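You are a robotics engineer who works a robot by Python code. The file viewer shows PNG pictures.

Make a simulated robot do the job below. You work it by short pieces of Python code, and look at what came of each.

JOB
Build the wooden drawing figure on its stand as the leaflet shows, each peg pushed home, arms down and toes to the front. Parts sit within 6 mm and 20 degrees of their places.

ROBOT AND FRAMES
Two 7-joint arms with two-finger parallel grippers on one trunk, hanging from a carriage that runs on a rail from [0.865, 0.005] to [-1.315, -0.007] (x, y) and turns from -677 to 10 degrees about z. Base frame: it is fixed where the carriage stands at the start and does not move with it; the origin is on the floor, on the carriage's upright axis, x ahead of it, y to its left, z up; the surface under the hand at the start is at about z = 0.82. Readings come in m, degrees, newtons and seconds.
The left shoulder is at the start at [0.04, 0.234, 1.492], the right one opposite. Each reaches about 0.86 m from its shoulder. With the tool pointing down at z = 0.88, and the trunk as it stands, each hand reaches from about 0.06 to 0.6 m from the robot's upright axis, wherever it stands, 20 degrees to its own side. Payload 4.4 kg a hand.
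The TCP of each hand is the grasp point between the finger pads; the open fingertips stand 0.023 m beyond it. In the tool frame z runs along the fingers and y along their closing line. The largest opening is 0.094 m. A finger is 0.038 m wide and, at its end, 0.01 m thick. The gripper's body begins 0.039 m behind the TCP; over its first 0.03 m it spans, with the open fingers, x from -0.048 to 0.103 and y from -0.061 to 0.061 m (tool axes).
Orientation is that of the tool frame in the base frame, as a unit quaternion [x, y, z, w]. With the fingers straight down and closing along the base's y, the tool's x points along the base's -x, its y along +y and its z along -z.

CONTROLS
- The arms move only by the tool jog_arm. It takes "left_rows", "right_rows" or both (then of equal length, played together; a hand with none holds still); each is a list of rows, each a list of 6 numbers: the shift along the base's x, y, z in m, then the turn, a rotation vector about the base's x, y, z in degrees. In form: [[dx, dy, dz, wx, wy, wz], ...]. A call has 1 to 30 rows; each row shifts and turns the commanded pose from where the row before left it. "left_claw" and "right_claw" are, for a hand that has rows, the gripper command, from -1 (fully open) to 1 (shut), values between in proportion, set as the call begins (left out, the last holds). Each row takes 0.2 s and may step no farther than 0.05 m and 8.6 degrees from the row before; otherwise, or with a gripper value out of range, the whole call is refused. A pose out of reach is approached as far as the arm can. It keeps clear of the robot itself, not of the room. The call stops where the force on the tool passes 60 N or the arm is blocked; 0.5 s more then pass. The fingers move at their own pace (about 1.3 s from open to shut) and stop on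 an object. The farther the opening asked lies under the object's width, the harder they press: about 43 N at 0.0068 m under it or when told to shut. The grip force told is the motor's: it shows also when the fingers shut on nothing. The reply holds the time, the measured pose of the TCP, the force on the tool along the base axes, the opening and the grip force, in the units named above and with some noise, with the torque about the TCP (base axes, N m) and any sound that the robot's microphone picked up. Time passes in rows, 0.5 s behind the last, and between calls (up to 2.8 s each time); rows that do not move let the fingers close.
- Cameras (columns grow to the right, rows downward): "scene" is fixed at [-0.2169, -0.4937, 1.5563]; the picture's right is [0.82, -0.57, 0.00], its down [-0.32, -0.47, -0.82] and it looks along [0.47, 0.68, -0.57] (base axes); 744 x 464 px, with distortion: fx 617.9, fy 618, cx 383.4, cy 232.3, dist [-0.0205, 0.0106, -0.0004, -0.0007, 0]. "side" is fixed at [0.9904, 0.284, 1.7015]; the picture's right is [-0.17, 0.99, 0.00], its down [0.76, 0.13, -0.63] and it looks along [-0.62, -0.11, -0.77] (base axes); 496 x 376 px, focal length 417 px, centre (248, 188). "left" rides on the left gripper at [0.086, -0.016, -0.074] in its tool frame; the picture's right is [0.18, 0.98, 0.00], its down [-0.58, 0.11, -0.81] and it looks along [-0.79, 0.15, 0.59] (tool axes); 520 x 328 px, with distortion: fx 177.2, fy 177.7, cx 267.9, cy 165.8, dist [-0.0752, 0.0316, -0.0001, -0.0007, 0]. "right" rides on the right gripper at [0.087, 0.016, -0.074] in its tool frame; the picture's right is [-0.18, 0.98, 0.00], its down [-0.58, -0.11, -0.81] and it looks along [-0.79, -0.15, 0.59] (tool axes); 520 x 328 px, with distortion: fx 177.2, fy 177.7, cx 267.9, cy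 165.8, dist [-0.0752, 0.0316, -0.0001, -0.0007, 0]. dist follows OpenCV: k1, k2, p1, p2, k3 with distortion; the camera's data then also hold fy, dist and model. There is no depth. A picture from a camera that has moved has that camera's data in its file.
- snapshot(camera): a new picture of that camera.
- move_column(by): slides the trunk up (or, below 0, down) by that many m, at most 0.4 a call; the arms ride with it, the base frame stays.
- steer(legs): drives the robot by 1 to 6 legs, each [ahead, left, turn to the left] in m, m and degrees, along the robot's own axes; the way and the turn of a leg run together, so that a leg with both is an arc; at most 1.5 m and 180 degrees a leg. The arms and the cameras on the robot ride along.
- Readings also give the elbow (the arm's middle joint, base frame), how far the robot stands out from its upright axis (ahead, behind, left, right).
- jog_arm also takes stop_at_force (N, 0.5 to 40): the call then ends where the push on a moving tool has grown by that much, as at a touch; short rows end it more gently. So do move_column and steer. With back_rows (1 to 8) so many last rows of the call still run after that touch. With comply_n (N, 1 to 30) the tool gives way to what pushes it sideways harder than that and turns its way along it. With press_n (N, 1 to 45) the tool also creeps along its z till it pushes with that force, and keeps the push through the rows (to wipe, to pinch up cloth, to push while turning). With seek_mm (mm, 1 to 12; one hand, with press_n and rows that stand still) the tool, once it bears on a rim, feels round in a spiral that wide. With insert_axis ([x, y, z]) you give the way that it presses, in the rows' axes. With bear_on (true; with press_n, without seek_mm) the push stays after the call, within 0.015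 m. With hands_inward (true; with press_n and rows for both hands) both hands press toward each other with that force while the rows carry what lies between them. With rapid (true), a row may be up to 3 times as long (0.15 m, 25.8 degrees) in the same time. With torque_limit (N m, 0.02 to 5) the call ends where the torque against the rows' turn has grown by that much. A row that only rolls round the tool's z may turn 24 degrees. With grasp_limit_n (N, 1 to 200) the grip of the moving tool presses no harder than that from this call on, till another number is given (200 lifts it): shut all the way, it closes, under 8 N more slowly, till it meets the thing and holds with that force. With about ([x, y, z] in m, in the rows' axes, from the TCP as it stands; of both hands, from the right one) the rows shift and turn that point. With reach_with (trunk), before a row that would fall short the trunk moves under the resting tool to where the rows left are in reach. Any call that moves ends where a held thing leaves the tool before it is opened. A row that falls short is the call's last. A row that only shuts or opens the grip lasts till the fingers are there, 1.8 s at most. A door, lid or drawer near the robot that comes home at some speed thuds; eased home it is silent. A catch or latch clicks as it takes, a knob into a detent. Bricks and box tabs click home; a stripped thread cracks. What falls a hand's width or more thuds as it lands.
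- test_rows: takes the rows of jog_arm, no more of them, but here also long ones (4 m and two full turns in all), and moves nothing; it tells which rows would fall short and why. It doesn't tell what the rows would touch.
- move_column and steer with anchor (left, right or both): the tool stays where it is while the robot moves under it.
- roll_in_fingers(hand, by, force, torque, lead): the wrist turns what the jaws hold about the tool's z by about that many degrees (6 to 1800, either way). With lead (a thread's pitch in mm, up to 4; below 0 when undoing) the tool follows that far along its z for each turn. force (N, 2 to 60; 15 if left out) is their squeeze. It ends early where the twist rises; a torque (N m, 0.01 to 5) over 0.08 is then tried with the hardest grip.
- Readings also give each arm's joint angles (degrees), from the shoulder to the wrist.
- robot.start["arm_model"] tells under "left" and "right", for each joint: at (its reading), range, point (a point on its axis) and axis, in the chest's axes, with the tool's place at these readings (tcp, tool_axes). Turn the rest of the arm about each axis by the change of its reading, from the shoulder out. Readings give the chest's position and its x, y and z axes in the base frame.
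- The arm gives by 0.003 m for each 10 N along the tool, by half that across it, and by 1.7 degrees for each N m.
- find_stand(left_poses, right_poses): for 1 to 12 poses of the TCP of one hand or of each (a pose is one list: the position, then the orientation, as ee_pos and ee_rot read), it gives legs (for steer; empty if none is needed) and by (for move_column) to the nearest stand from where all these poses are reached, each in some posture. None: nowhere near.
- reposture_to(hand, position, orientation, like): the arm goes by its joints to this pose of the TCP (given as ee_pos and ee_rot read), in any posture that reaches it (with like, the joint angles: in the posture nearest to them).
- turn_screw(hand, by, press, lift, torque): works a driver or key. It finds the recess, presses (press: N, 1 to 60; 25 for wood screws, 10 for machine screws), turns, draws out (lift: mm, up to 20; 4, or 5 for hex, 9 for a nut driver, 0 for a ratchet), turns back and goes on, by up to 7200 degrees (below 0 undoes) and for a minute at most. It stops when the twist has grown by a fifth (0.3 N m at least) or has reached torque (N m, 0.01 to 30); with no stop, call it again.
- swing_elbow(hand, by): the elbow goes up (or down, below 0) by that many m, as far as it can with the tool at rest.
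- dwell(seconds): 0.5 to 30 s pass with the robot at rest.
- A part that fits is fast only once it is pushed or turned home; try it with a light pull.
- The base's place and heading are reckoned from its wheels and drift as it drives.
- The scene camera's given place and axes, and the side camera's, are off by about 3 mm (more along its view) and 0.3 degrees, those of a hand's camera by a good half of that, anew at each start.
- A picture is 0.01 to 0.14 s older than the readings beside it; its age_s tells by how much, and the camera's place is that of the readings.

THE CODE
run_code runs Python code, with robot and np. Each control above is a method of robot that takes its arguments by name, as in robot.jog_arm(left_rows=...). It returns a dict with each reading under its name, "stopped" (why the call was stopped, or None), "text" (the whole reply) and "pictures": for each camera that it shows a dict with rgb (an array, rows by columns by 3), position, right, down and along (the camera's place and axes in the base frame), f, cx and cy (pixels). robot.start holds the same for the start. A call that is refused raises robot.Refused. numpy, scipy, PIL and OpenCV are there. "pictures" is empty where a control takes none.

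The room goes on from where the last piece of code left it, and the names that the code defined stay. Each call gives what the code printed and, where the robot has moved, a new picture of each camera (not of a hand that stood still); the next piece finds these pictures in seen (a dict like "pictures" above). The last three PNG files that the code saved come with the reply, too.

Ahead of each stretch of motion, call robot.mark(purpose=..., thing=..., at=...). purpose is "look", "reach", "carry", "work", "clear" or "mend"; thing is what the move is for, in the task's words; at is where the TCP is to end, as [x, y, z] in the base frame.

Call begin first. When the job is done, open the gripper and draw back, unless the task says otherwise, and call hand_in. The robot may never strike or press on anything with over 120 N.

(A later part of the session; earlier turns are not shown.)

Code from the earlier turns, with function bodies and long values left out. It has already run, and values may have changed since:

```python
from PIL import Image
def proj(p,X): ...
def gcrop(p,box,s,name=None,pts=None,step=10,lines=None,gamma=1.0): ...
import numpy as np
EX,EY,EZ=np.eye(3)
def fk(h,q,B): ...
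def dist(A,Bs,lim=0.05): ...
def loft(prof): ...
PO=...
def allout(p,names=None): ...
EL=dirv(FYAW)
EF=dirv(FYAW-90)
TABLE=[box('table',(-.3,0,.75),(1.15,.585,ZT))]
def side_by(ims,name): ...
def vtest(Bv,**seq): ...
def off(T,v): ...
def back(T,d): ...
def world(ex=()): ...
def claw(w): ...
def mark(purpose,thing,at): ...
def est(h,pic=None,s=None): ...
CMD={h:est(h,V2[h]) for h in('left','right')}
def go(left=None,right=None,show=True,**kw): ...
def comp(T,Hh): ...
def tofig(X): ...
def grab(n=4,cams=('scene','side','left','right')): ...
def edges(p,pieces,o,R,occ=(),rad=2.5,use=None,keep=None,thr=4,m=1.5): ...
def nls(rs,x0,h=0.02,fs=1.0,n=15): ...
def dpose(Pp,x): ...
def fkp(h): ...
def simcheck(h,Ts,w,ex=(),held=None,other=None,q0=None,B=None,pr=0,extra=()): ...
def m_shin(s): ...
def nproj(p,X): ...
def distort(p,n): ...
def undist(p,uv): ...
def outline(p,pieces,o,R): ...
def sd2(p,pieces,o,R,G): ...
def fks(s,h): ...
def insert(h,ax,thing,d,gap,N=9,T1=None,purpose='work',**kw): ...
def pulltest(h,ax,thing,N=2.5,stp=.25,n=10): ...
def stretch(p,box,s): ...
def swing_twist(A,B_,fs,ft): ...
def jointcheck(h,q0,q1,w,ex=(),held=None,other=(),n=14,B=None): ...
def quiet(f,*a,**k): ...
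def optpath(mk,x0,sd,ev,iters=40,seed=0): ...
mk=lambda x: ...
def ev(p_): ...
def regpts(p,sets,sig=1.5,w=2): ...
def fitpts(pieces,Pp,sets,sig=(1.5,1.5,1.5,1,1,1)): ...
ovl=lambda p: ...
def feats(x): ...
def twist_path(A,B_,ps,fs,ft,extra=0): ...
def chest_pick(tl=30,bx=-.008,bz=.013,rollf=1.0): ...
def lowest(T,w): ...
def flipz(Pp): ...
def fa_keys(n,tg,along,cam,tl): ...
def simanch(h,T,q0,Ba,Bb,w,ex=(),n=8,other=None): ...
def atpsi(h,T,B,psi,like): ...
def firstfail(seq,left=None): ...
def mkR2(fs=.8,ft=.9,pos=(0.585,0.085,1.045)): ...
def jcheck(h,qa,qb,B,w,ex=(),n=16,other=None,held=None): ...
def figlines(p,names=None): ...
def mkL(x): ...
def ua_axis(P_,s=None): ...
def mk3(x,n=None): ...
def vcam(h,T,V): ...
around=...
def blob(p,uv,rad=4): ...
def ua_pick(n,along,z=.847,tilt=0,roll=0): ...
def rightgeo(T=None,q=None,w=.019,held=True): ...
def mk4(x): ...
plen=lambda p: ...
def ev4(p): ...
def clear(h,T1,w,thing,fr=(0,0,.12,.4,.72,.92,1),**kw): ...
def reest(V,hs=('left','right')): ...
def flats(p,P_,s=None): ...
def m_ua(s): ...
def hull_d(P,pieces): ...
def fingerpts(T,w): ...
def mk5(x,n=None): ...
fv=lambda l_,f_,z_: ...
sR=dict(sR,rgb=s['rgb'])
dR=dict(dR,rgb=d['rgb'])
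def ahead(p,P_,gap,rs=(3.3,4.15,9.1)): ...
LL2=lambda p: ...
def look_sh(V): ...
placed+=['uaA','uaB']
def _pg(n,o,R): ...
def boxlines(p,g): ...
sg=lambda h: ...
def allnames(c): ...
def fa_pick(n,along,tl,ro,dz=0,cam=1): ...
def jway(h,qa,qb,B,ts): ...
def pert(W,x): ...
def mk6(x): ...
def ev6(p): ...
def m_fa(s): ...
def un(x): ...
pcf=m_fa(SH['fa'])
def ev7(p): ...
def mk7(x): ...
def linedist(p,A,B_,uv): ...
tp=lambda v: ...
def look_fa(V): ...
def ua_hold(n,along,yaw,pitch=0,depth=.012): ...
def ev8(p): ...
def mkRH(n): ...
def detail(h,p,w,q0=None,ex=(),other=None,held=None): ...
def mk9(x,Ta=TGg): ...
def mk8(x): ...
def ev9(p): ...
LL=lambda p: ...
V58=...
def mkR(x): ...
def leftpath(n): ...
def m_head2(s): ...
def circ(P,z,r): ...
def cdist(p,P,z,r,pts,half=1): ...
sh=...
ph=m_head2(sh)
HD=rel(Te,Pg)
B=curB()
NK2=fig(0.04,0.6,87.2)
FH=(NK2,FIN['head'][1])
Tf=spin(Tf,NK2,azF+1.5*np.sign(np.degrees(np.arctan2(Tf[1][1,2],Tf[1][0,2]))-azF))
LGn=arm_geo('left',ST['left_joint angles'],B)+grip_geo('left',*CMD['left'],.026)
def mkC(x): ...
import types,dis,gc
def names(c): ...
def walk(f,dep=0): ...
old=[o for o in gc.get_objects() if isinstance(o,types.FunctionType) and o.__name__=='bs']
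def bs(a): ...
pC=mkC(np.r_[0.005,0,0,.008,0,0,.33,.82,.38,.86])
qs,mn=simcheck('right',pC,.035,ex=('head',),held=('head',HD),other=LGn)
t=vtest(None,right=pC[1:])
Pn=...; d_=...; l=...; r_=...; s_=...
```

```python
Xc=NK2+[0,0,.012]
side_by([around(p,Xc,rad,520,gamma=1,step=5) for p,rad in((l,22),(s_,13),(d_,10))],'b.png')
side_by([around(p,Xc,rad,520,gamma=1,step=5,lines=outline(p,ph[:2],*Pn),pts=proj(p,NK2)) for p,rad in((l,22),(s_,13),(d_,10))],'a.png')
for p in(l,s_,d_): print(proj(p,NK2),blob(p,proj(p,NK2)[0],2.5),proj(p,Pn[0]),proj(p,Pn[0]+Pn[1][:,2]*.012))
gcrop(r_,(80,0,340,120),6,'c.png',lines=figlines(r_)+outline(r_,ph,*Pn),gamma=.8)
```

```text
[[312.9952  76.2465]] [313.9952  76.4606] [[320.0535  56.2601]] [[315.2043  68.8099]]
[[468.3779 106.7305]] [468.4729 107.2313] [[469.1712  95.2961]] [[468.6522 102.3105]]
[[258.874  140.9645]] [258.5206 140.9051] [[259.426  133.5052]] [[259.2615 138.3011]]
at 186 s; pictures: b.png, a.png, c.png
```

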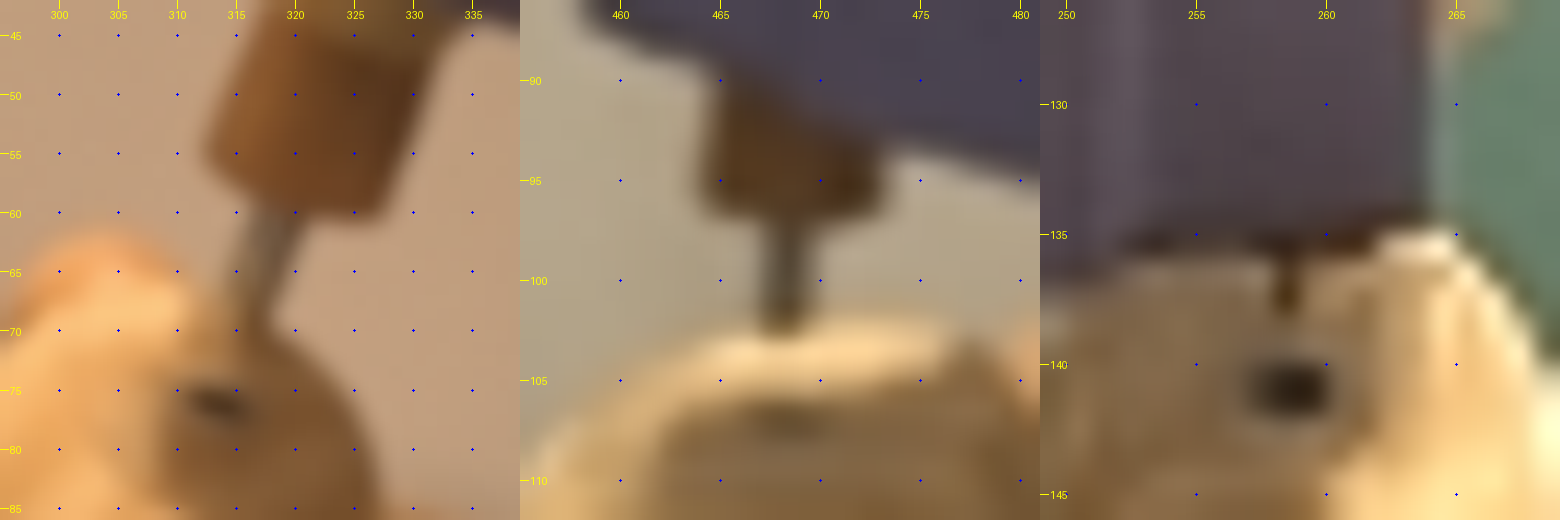

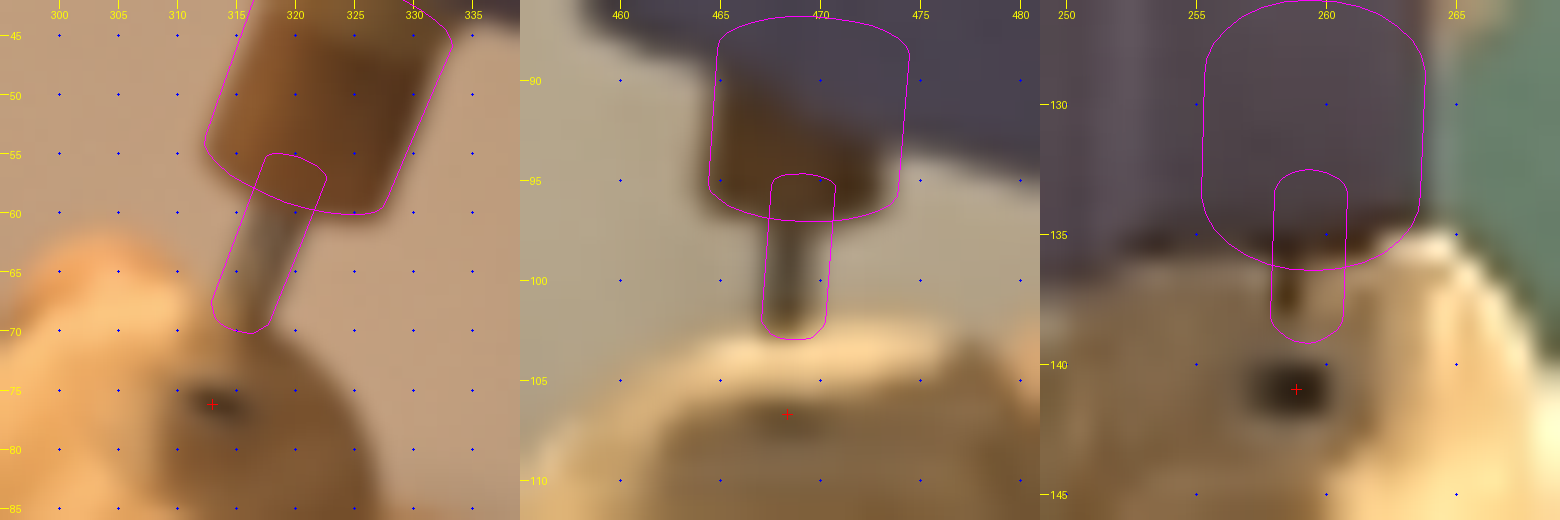

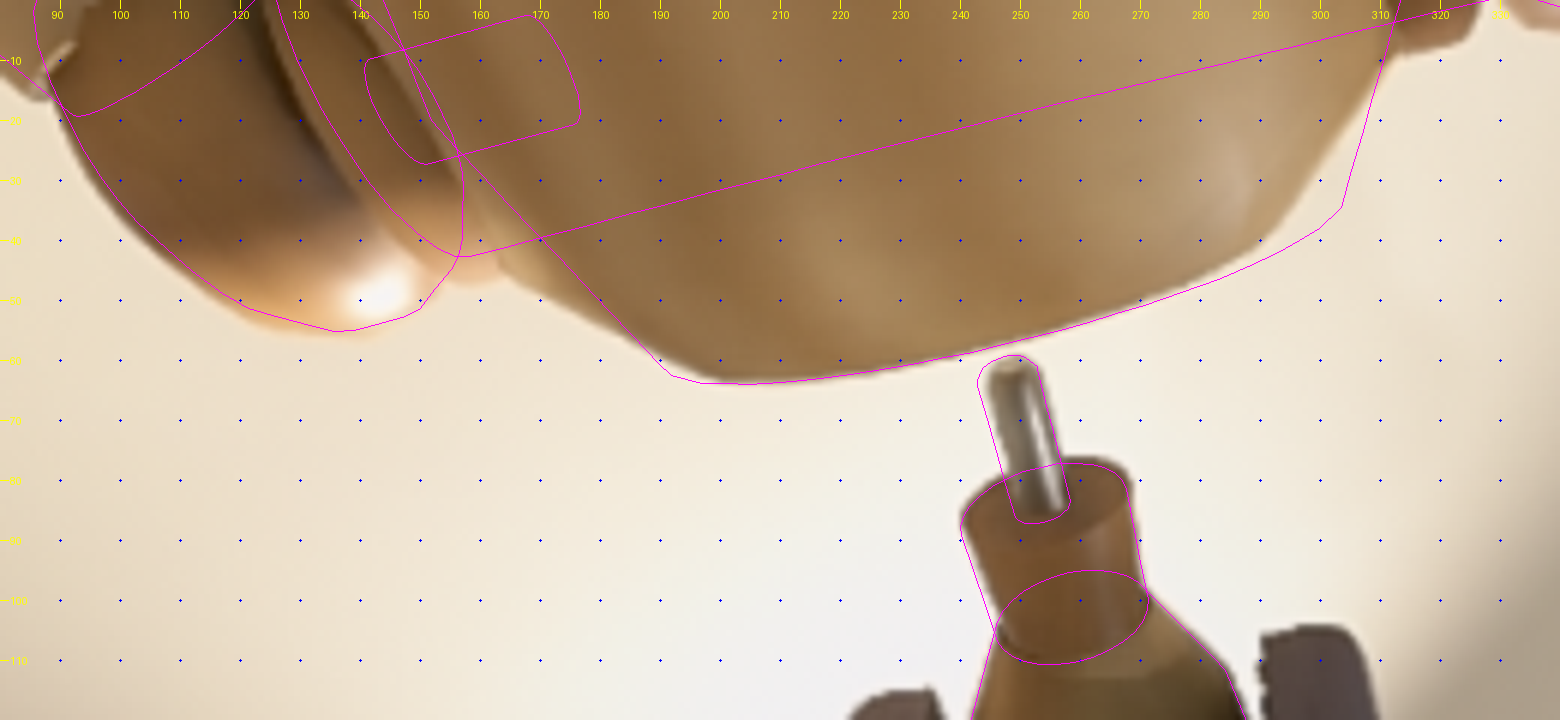

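```python
d=fv(.3,1.0,0);z0=fkp('right')[2]
print(vtest(None,right=[off(CMD['right'],d+[0,0,-z]) for z in(.005,.015,.025)]))
r=insert('right',-EZ,'head',d,7.0,N=9)
V62=grab(4)
s_=dict(sR,rgb=V62['scene']['rgb']);d_=dict(dR,rgb=V62['side']['rgb']);l=V62['left'];r_=V62['right']
Xc=NK2+[0,0,.012]
side_by([around(p,Xc,rad,520,gamma=.9,lines=outline(p,ph,*FH)) for p,rad in((r_,70),(l,36),(s_,25))],'a.png')
side_by([around(p,Xc,rad,520,gamma=.9) for p,rad in((r_,70),(l,36),(s_,25))],'b.png')
```

```text
every row is in reach
t 189.2 stopped: stopped in row 14 (right hand): the force on the tool changed by as much as was asked; the commanded pose now lies on the row's line, as far along as the tool got
  left [0.322, 0.2231, 1.1523] cmd [0.3227 0.2227 1.1514] dR [-0.1  0.   0.1] F [-0.1, 0.3, -0.8] T [0.01, -0.01, -0.01] w 0.0265 0.1 
      q [-48.2, 30.7, -56.4, 92.7, -119.1, -97.0, -47.4] E [0.161, 0.4043, 1.3898] psi 61.4
  right [0.4405, 0.1925, 1.1982] cmd [0.4405 0.1925 1.1982] dR [-0.1  0.1 -0.1] F [0.6, 0.3, 0.9] T [0.01, -0.03, -0.04] w 0.0346 42.7 
      q [25.0, 10.9, -107.0, 97.6, 15.8, 9.8, 5.0] E [0.5516, -0.2702, 1.282] psi 109.7
  right joints allow a turn about the tool's z of: [210.0, -250.0] | stands out: [0.263, 0.273, 0.486, 0.34] | chest position: [0.36, 0.0014, 1.6236] | heard: snap | stopped in row 14 (right hand): the force on the tool changed by as much as was asked; the commanded pose now lies on the row's line, as far along as the tool got
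travel 18.5 expected 19.3, force along -0.9
at 189 s; pictures: scene, right, side, a.png, b.png
```

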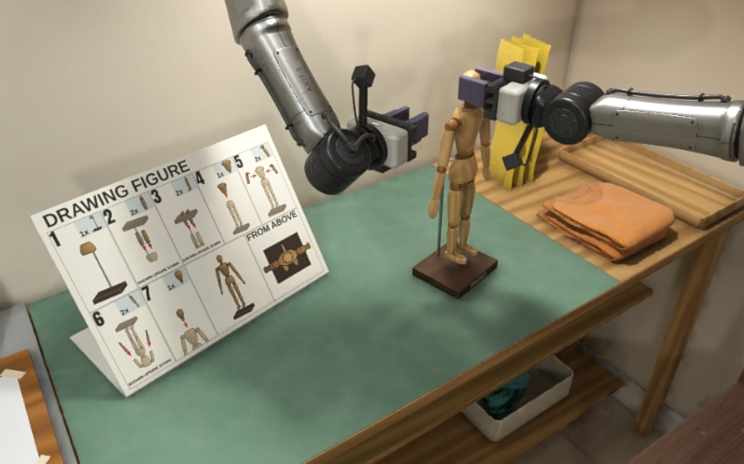

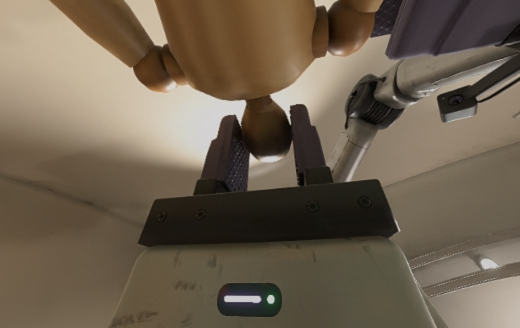

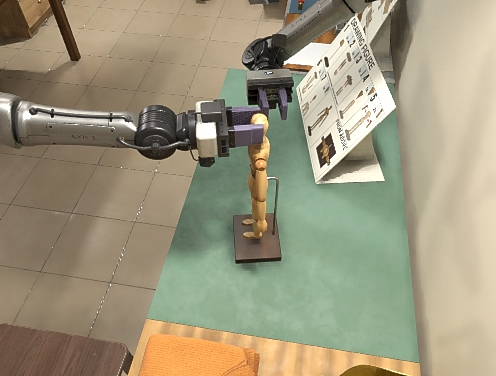

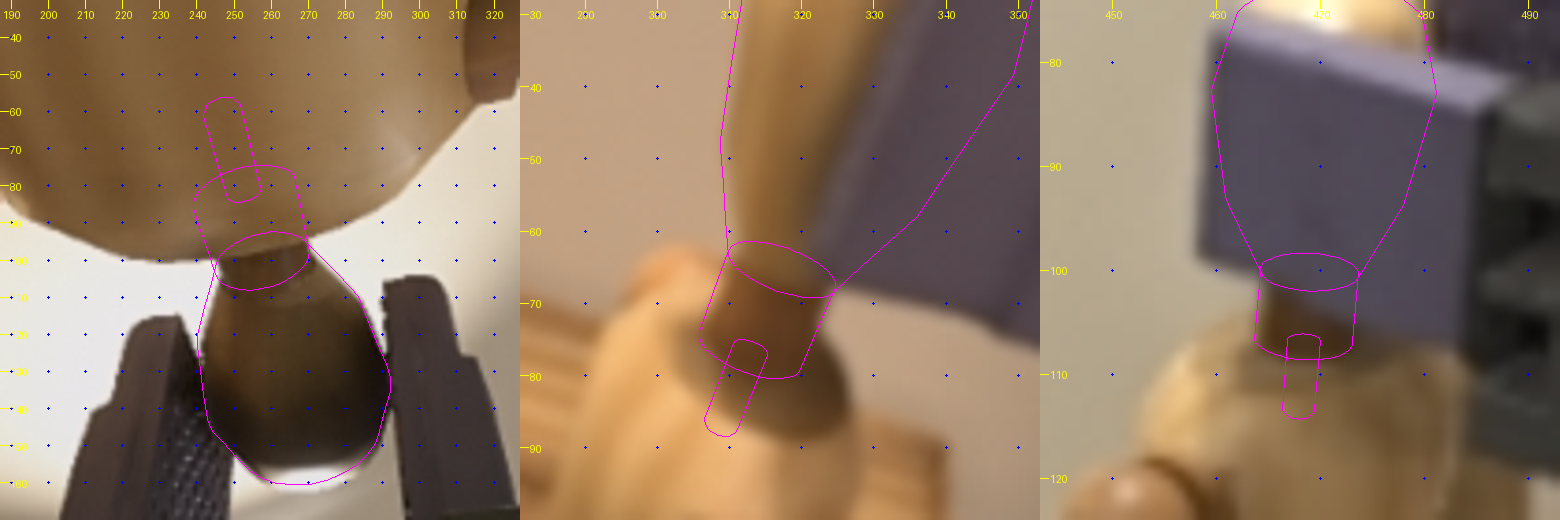

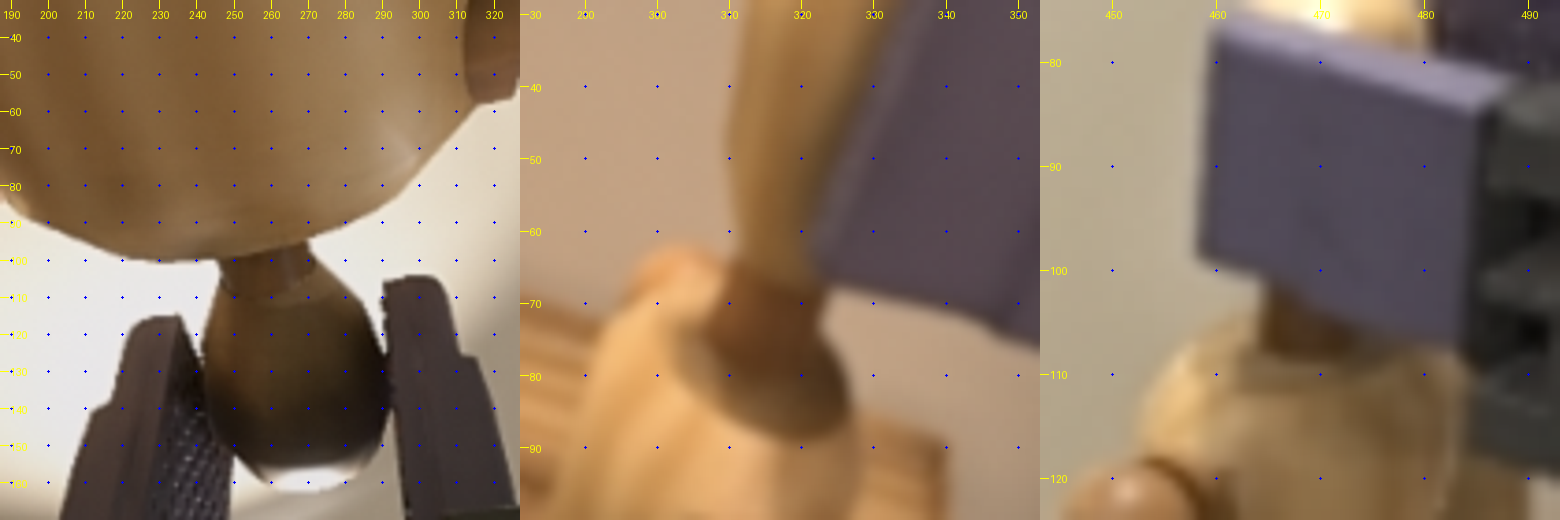

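```python
ok=pulltest('right',-EZ,'head',N=2.5,n=7);print(ok)
V63=grab(4)
s_=dict(sR,rgb=V63['scene']['rgb']);d_=dict(dR,rgb=V63['side']['rgb']);l=V63['left'];r_=V63['right']
side_by([around(p,Xc,rad,520,gamma=.9) for p,rad in((r_,70),(l,36),(s_,25))],'b.png')
```

```text
pull: stopped in row 5 (right hand): the force on the tool changed by as much as was asked; the commanded pose now lies on the row's line, as far along as the tool got | F [-0.1, 0.4, -0.4] moved 0.4 dt 1.6000000000000227 []
True
at 191 s; pictures: scene, right, side, b.png
```

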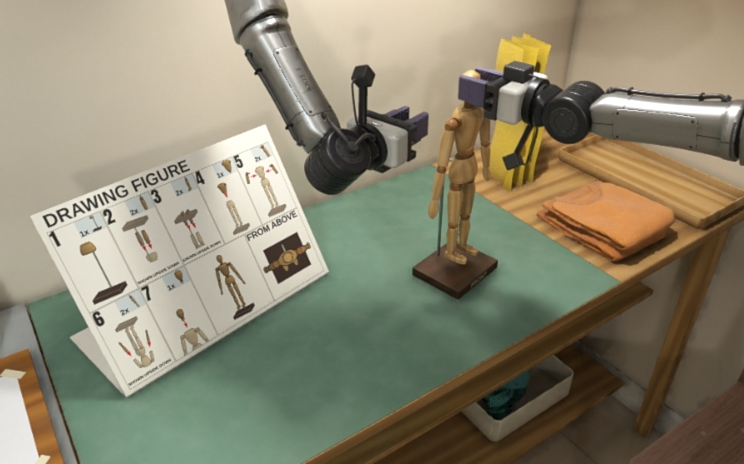

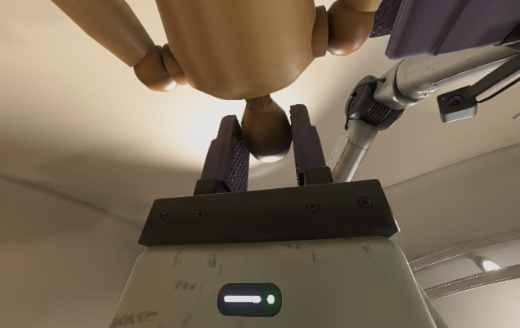

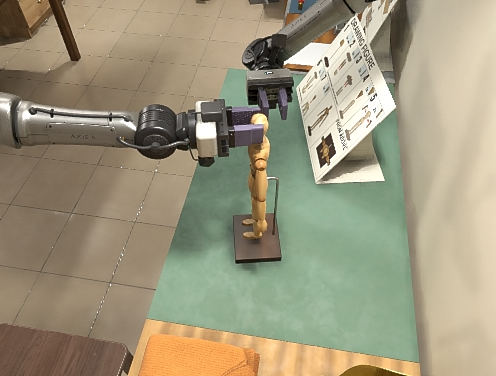

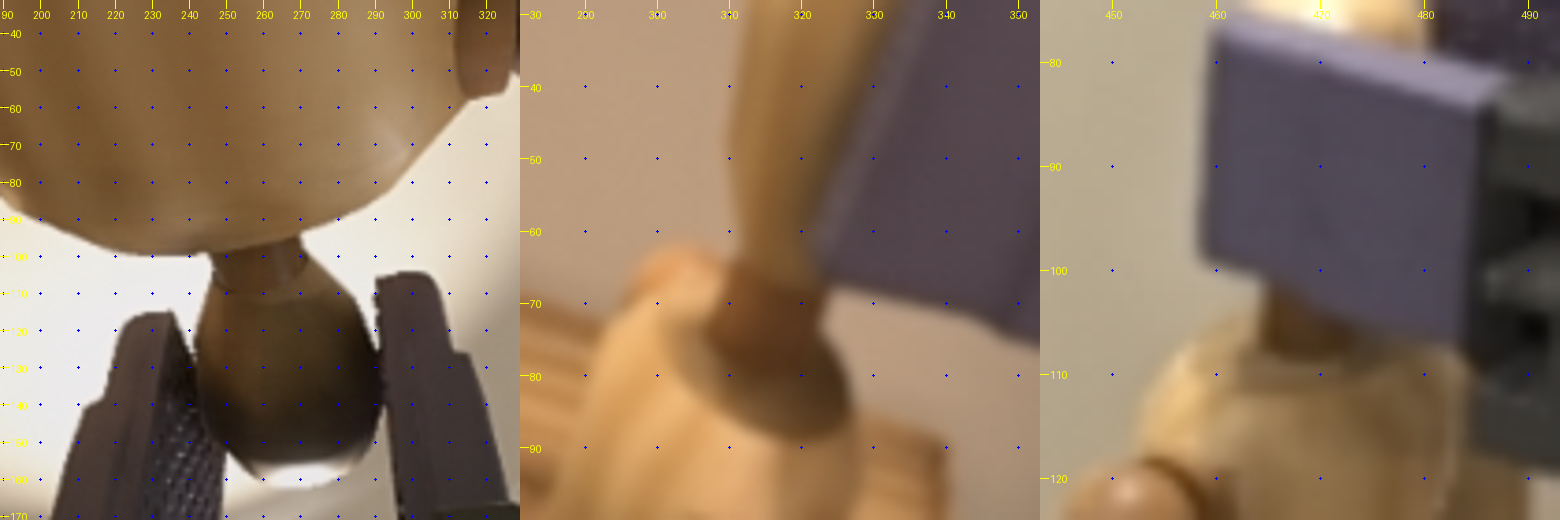

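```python
PO['head']=FH;placed.append('head')
TR0=CMD['right'];TL0=CMD['left'];TR1=back(TR0,.10);TL1=back(TL0,.06)
fr=(0,0,0,.06,.22,.46,.72,.92,1)
p1=[(TL0[0]+(TL1[0]-TL0[0])*f,TL0[1]) for f in fr];p2=[(TR0[0]+(TR1[0]-TR0[0])*f,TR0[1]) for f in fr]
simcheck('left',p1,.07);simcheck('right',p2,.07)
t=vtest(None,left=p1[3:],right=p2[3:]);print(t)
if t.startswith('every'):
    mark('clear','head',TR1[0])
    r=go(left=p1,right=p2,left_claw=claw(.07),right_claw=claw(.07))
    V64=grab(6)
    s_=dict(sR,rgb=V64['scene']['rgb']);d_=dict(dR,rgb=V64['side']['rgb']);l=V64['left'];r_=V64['right']
    side_by([gcrop(s_,(400,55,520,305),4.2,gamma=.8,step=20),gcrop(s_,(400,55,520,305),4.2,gamma=.8,lines=figlines(s_),step=20),gcrop(d_,(220,100,300,270),6.1,step=20,lines=figlines(d_))],'a.png')
    side_by([around(p,Xc,rad,520,gamma=.9) for p,rad in((r_,70),(l,36),(s_,25))],'b.png')
```

```text
left n 8 step 0.016 0.0 err 0.0009 maxdq 2 minmargin 12 min|q6| 97 qend [ -51   27  -59   85 -123 -103  -45] psi 62 
    grip (0.0216, 'tip', 'uaB', 0) arm (0.1, None, None, 0) part (9,) other (0.1, None, None, 0)
right n 8 step 0.026 0.0 err 0.0018 maxdq 4 minmargin 34 min|q6| 9 qend [  30   25 -110  107   15   15    6] psi 110 
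    grip (0.0164, 'tip', 'head', 0) arm (0.1, None, None, 0) part (9,) other (0.1, None, None, 0)
every row is in reach
t 193.7 stopped: None
  left [0.2631, 0.2052, 1.1525] cmd [0.2651 0.206  1.1516] dR [ 0.   0.  -0.2] F [0.6, 0.1, 0.2] T [0.0, -0.01, 0.02] w 0.0704 0.1 
      q [-51.1, 26.7, -58.5, 85.0, -122.8, -102.9, -44.4] E [0.1415, 0.3786, 1.3944] psi 61.9
  right [0.4663, 0.0929, 1.1979] cmd [0.4671 0.0959 1.1989] dR [-0.1 -0.1  0. ] F [-0.1, 0.2, -0.8] T [0.01, -0.01, 0.02] w 0.0702 0.0 
      q [30.3, 25.0, -110.0, 106.6, 14.7, 15.4, 6.2] E [0.5731, -0.3637, 1.3155] psi 109.4
  left joints allow a turn about the tool's z of: [140.0, -220.0] | right joints allow a turn about the tool's z of: [210.0, -250.0] | stands out: [0.281, 0.311, 0.462, 0.437] | chest position: [0.36, 0.0014, 1.6237]
at 194 s; pictures: scene, right, left, side, a.png, b.png
```

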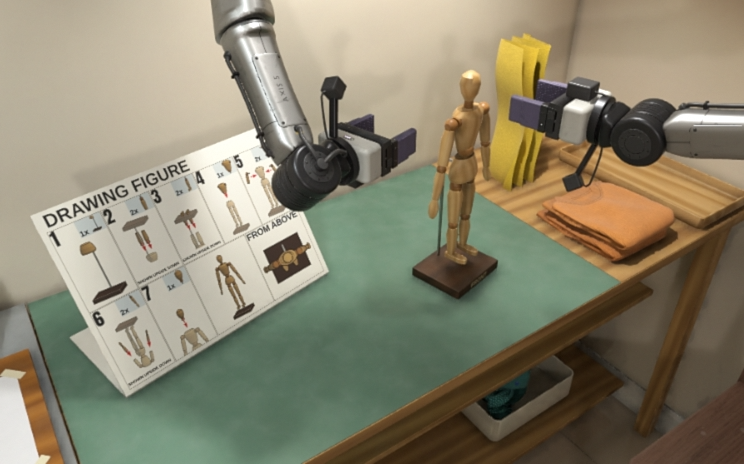

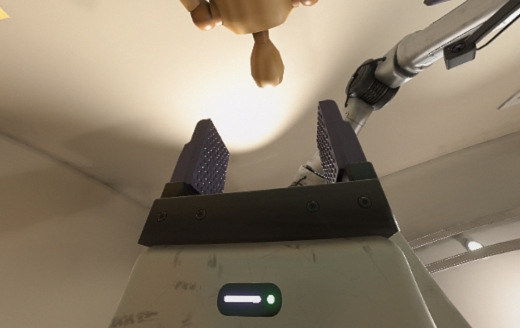

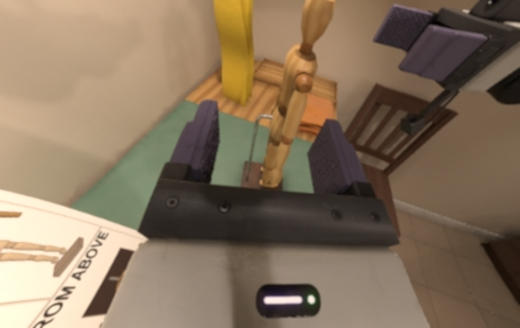

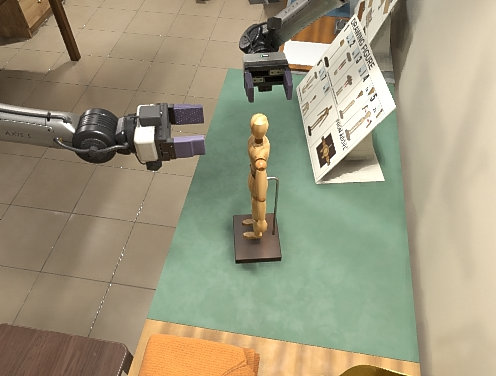

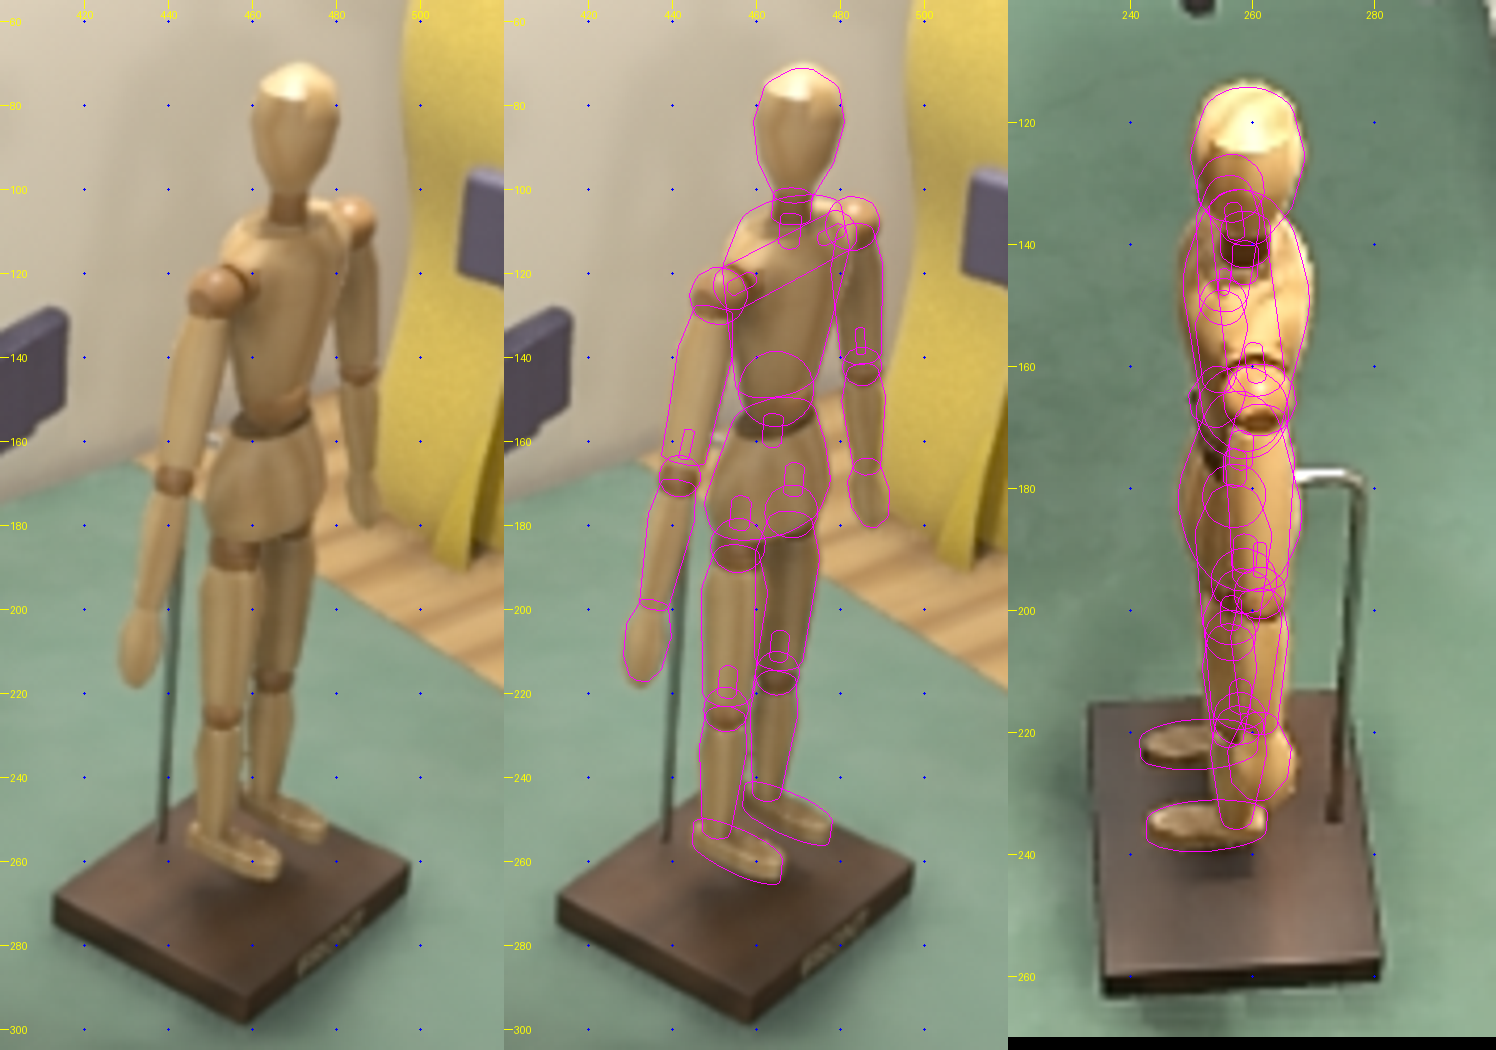

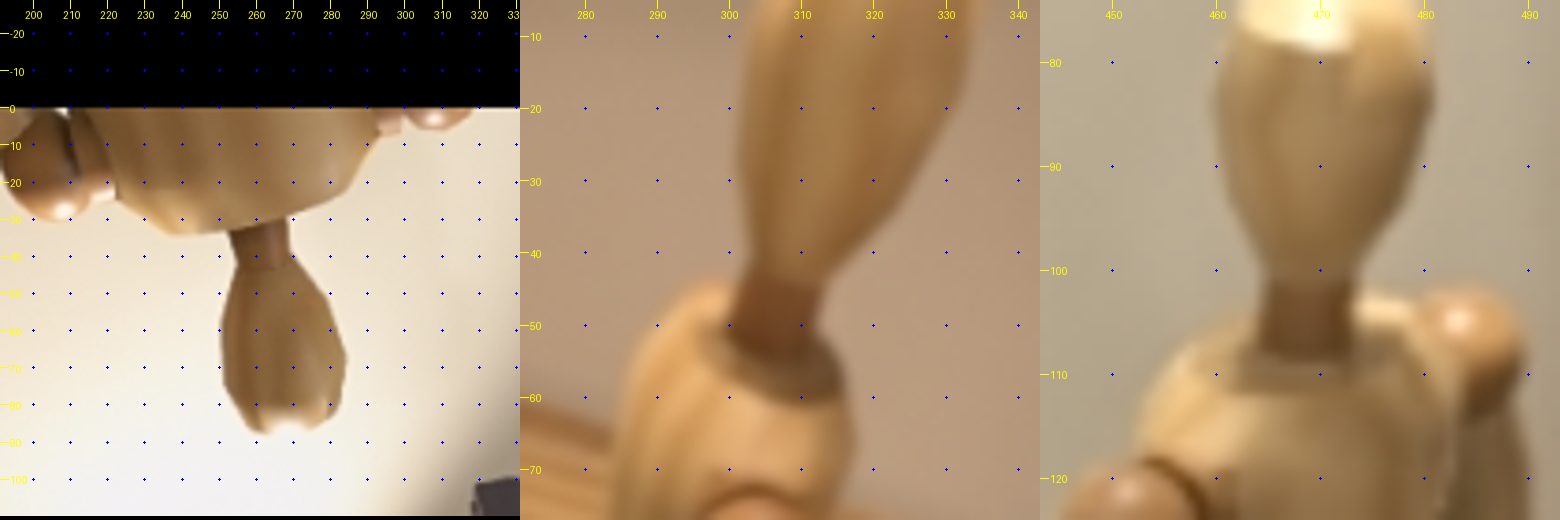

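```python
def mh(rx_,ry_):
    rp,Lp,rn,zn,r1,z1,rm,zm,r2,z2,r3,L=sh;a,b=rx_/rm,ry_/rm
    return [loft([(-zn,rn,rn),(-z1,r1*a,r1*b),(-zm,rm*a,rm*b),(-z2,r2*a,r2*b),(-L,r3*a,r3*b)])]
for nm,p in(('right(lateral)',r_),('left(front-back)',l),('scene',s_),('side(front-back)',d_)):
    P=FH;rad=17.5
    for it in range(3):
        E=edges(p,mh(rad,rad),*P,rad=2,keep=lambda u,v:np.linalg.norm(np.c_[u,v]-proj(p,NK2+[0,0,.008]),axis=1)>np.linalg.norm(proj(p,NK2+[0,0,.008])-proj(p,NK2+[0,0,.027])))
        rr=nls(lambda x:np.r_[sd2(p,mh(x[3],x[3]),*dpose(P,np.r_[x[:3],0,0,0]),E),((P[0]-FH[0])*1e3+x[:3])/.6],[0,0,0,rad]);P=dpose(P,np.r_[rr.x[:3],0,0,0]);rad=rr.x[3]
    print(nm,'width %.1f'%(2*rad),np.round(tofig(P[0]),1))
im0=Image.fromarray(np.uint8(robot.start['pictures']['scene']['rgb']));im1=Image.fromarray(np.uint8(np.clip(s_['rgb'],0,255)))
side_by([im0,im1],'a.png')
hA=PO['faA'][0]-PO['faA'][1][:,2]*.07;hB=PO['faB'][0]-PO['faB'][1][:,2]*.07
side_by([around(s_,hA,22,390,gamma=.7),around(s_,hB,22,390,gamma=.7),around(d_,hA,18,390),around(V58['right'],hA,30,390,gamma=.7,lines=outline(V58['right'],pcf,*PO['faA']))],'b.png')
```

```text
right(lateral) width 36.6 [-0.   0.9 88.1]
left(front-back) width 33.1 [-0.1  0.9 86.9]
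scene width 33.9 [ 0.2  0.6 87.7]
side(front-back) width 33.6 [-0.4  0.5 87.8]
at 194 s; pictures: a.png, b.png
```

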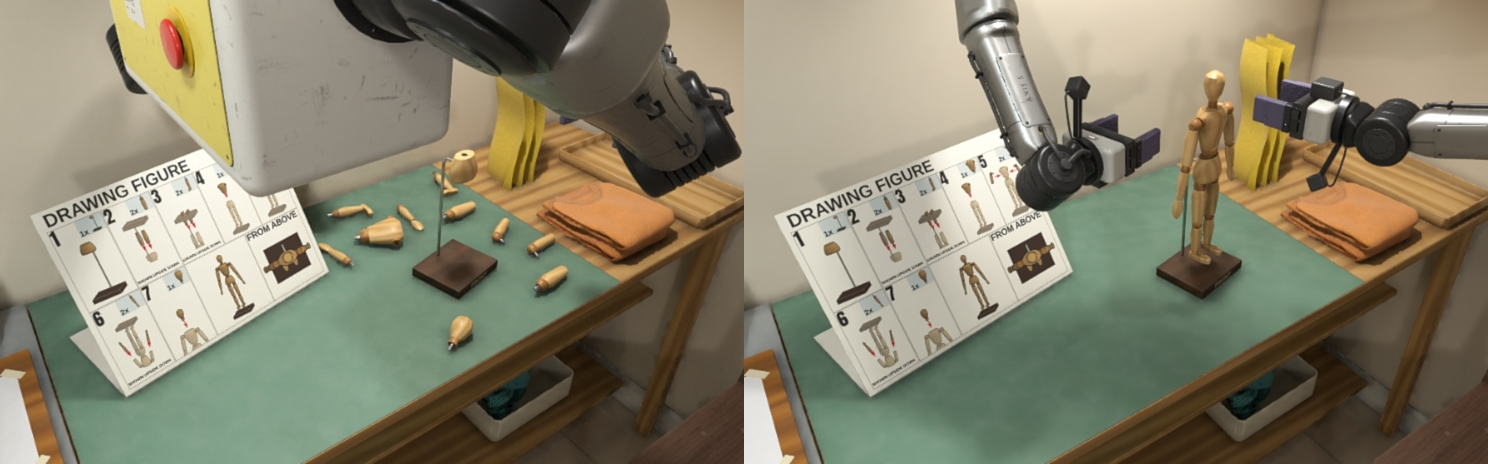

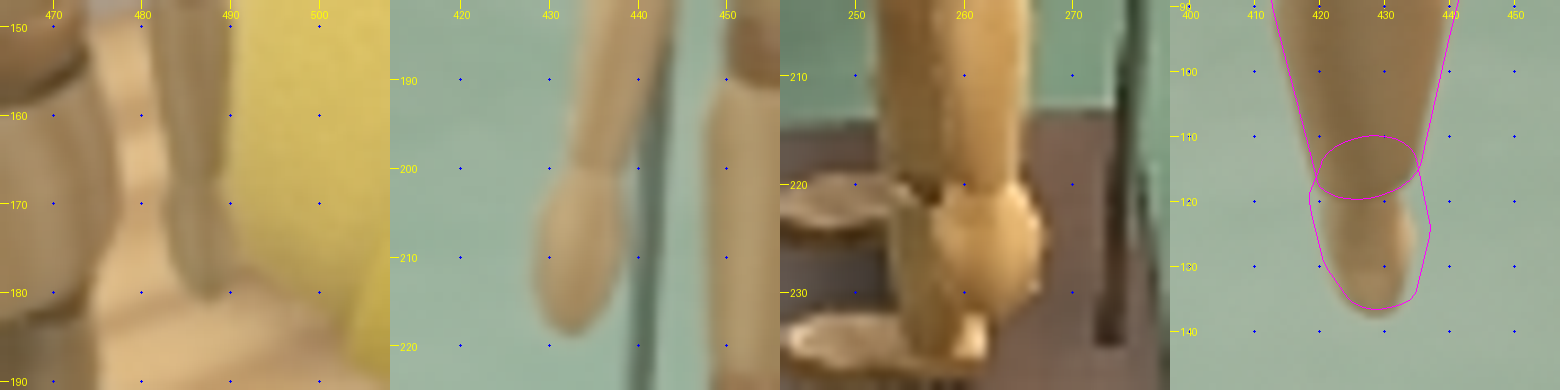

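Request:
hand_in()

```text
Handed in.
```

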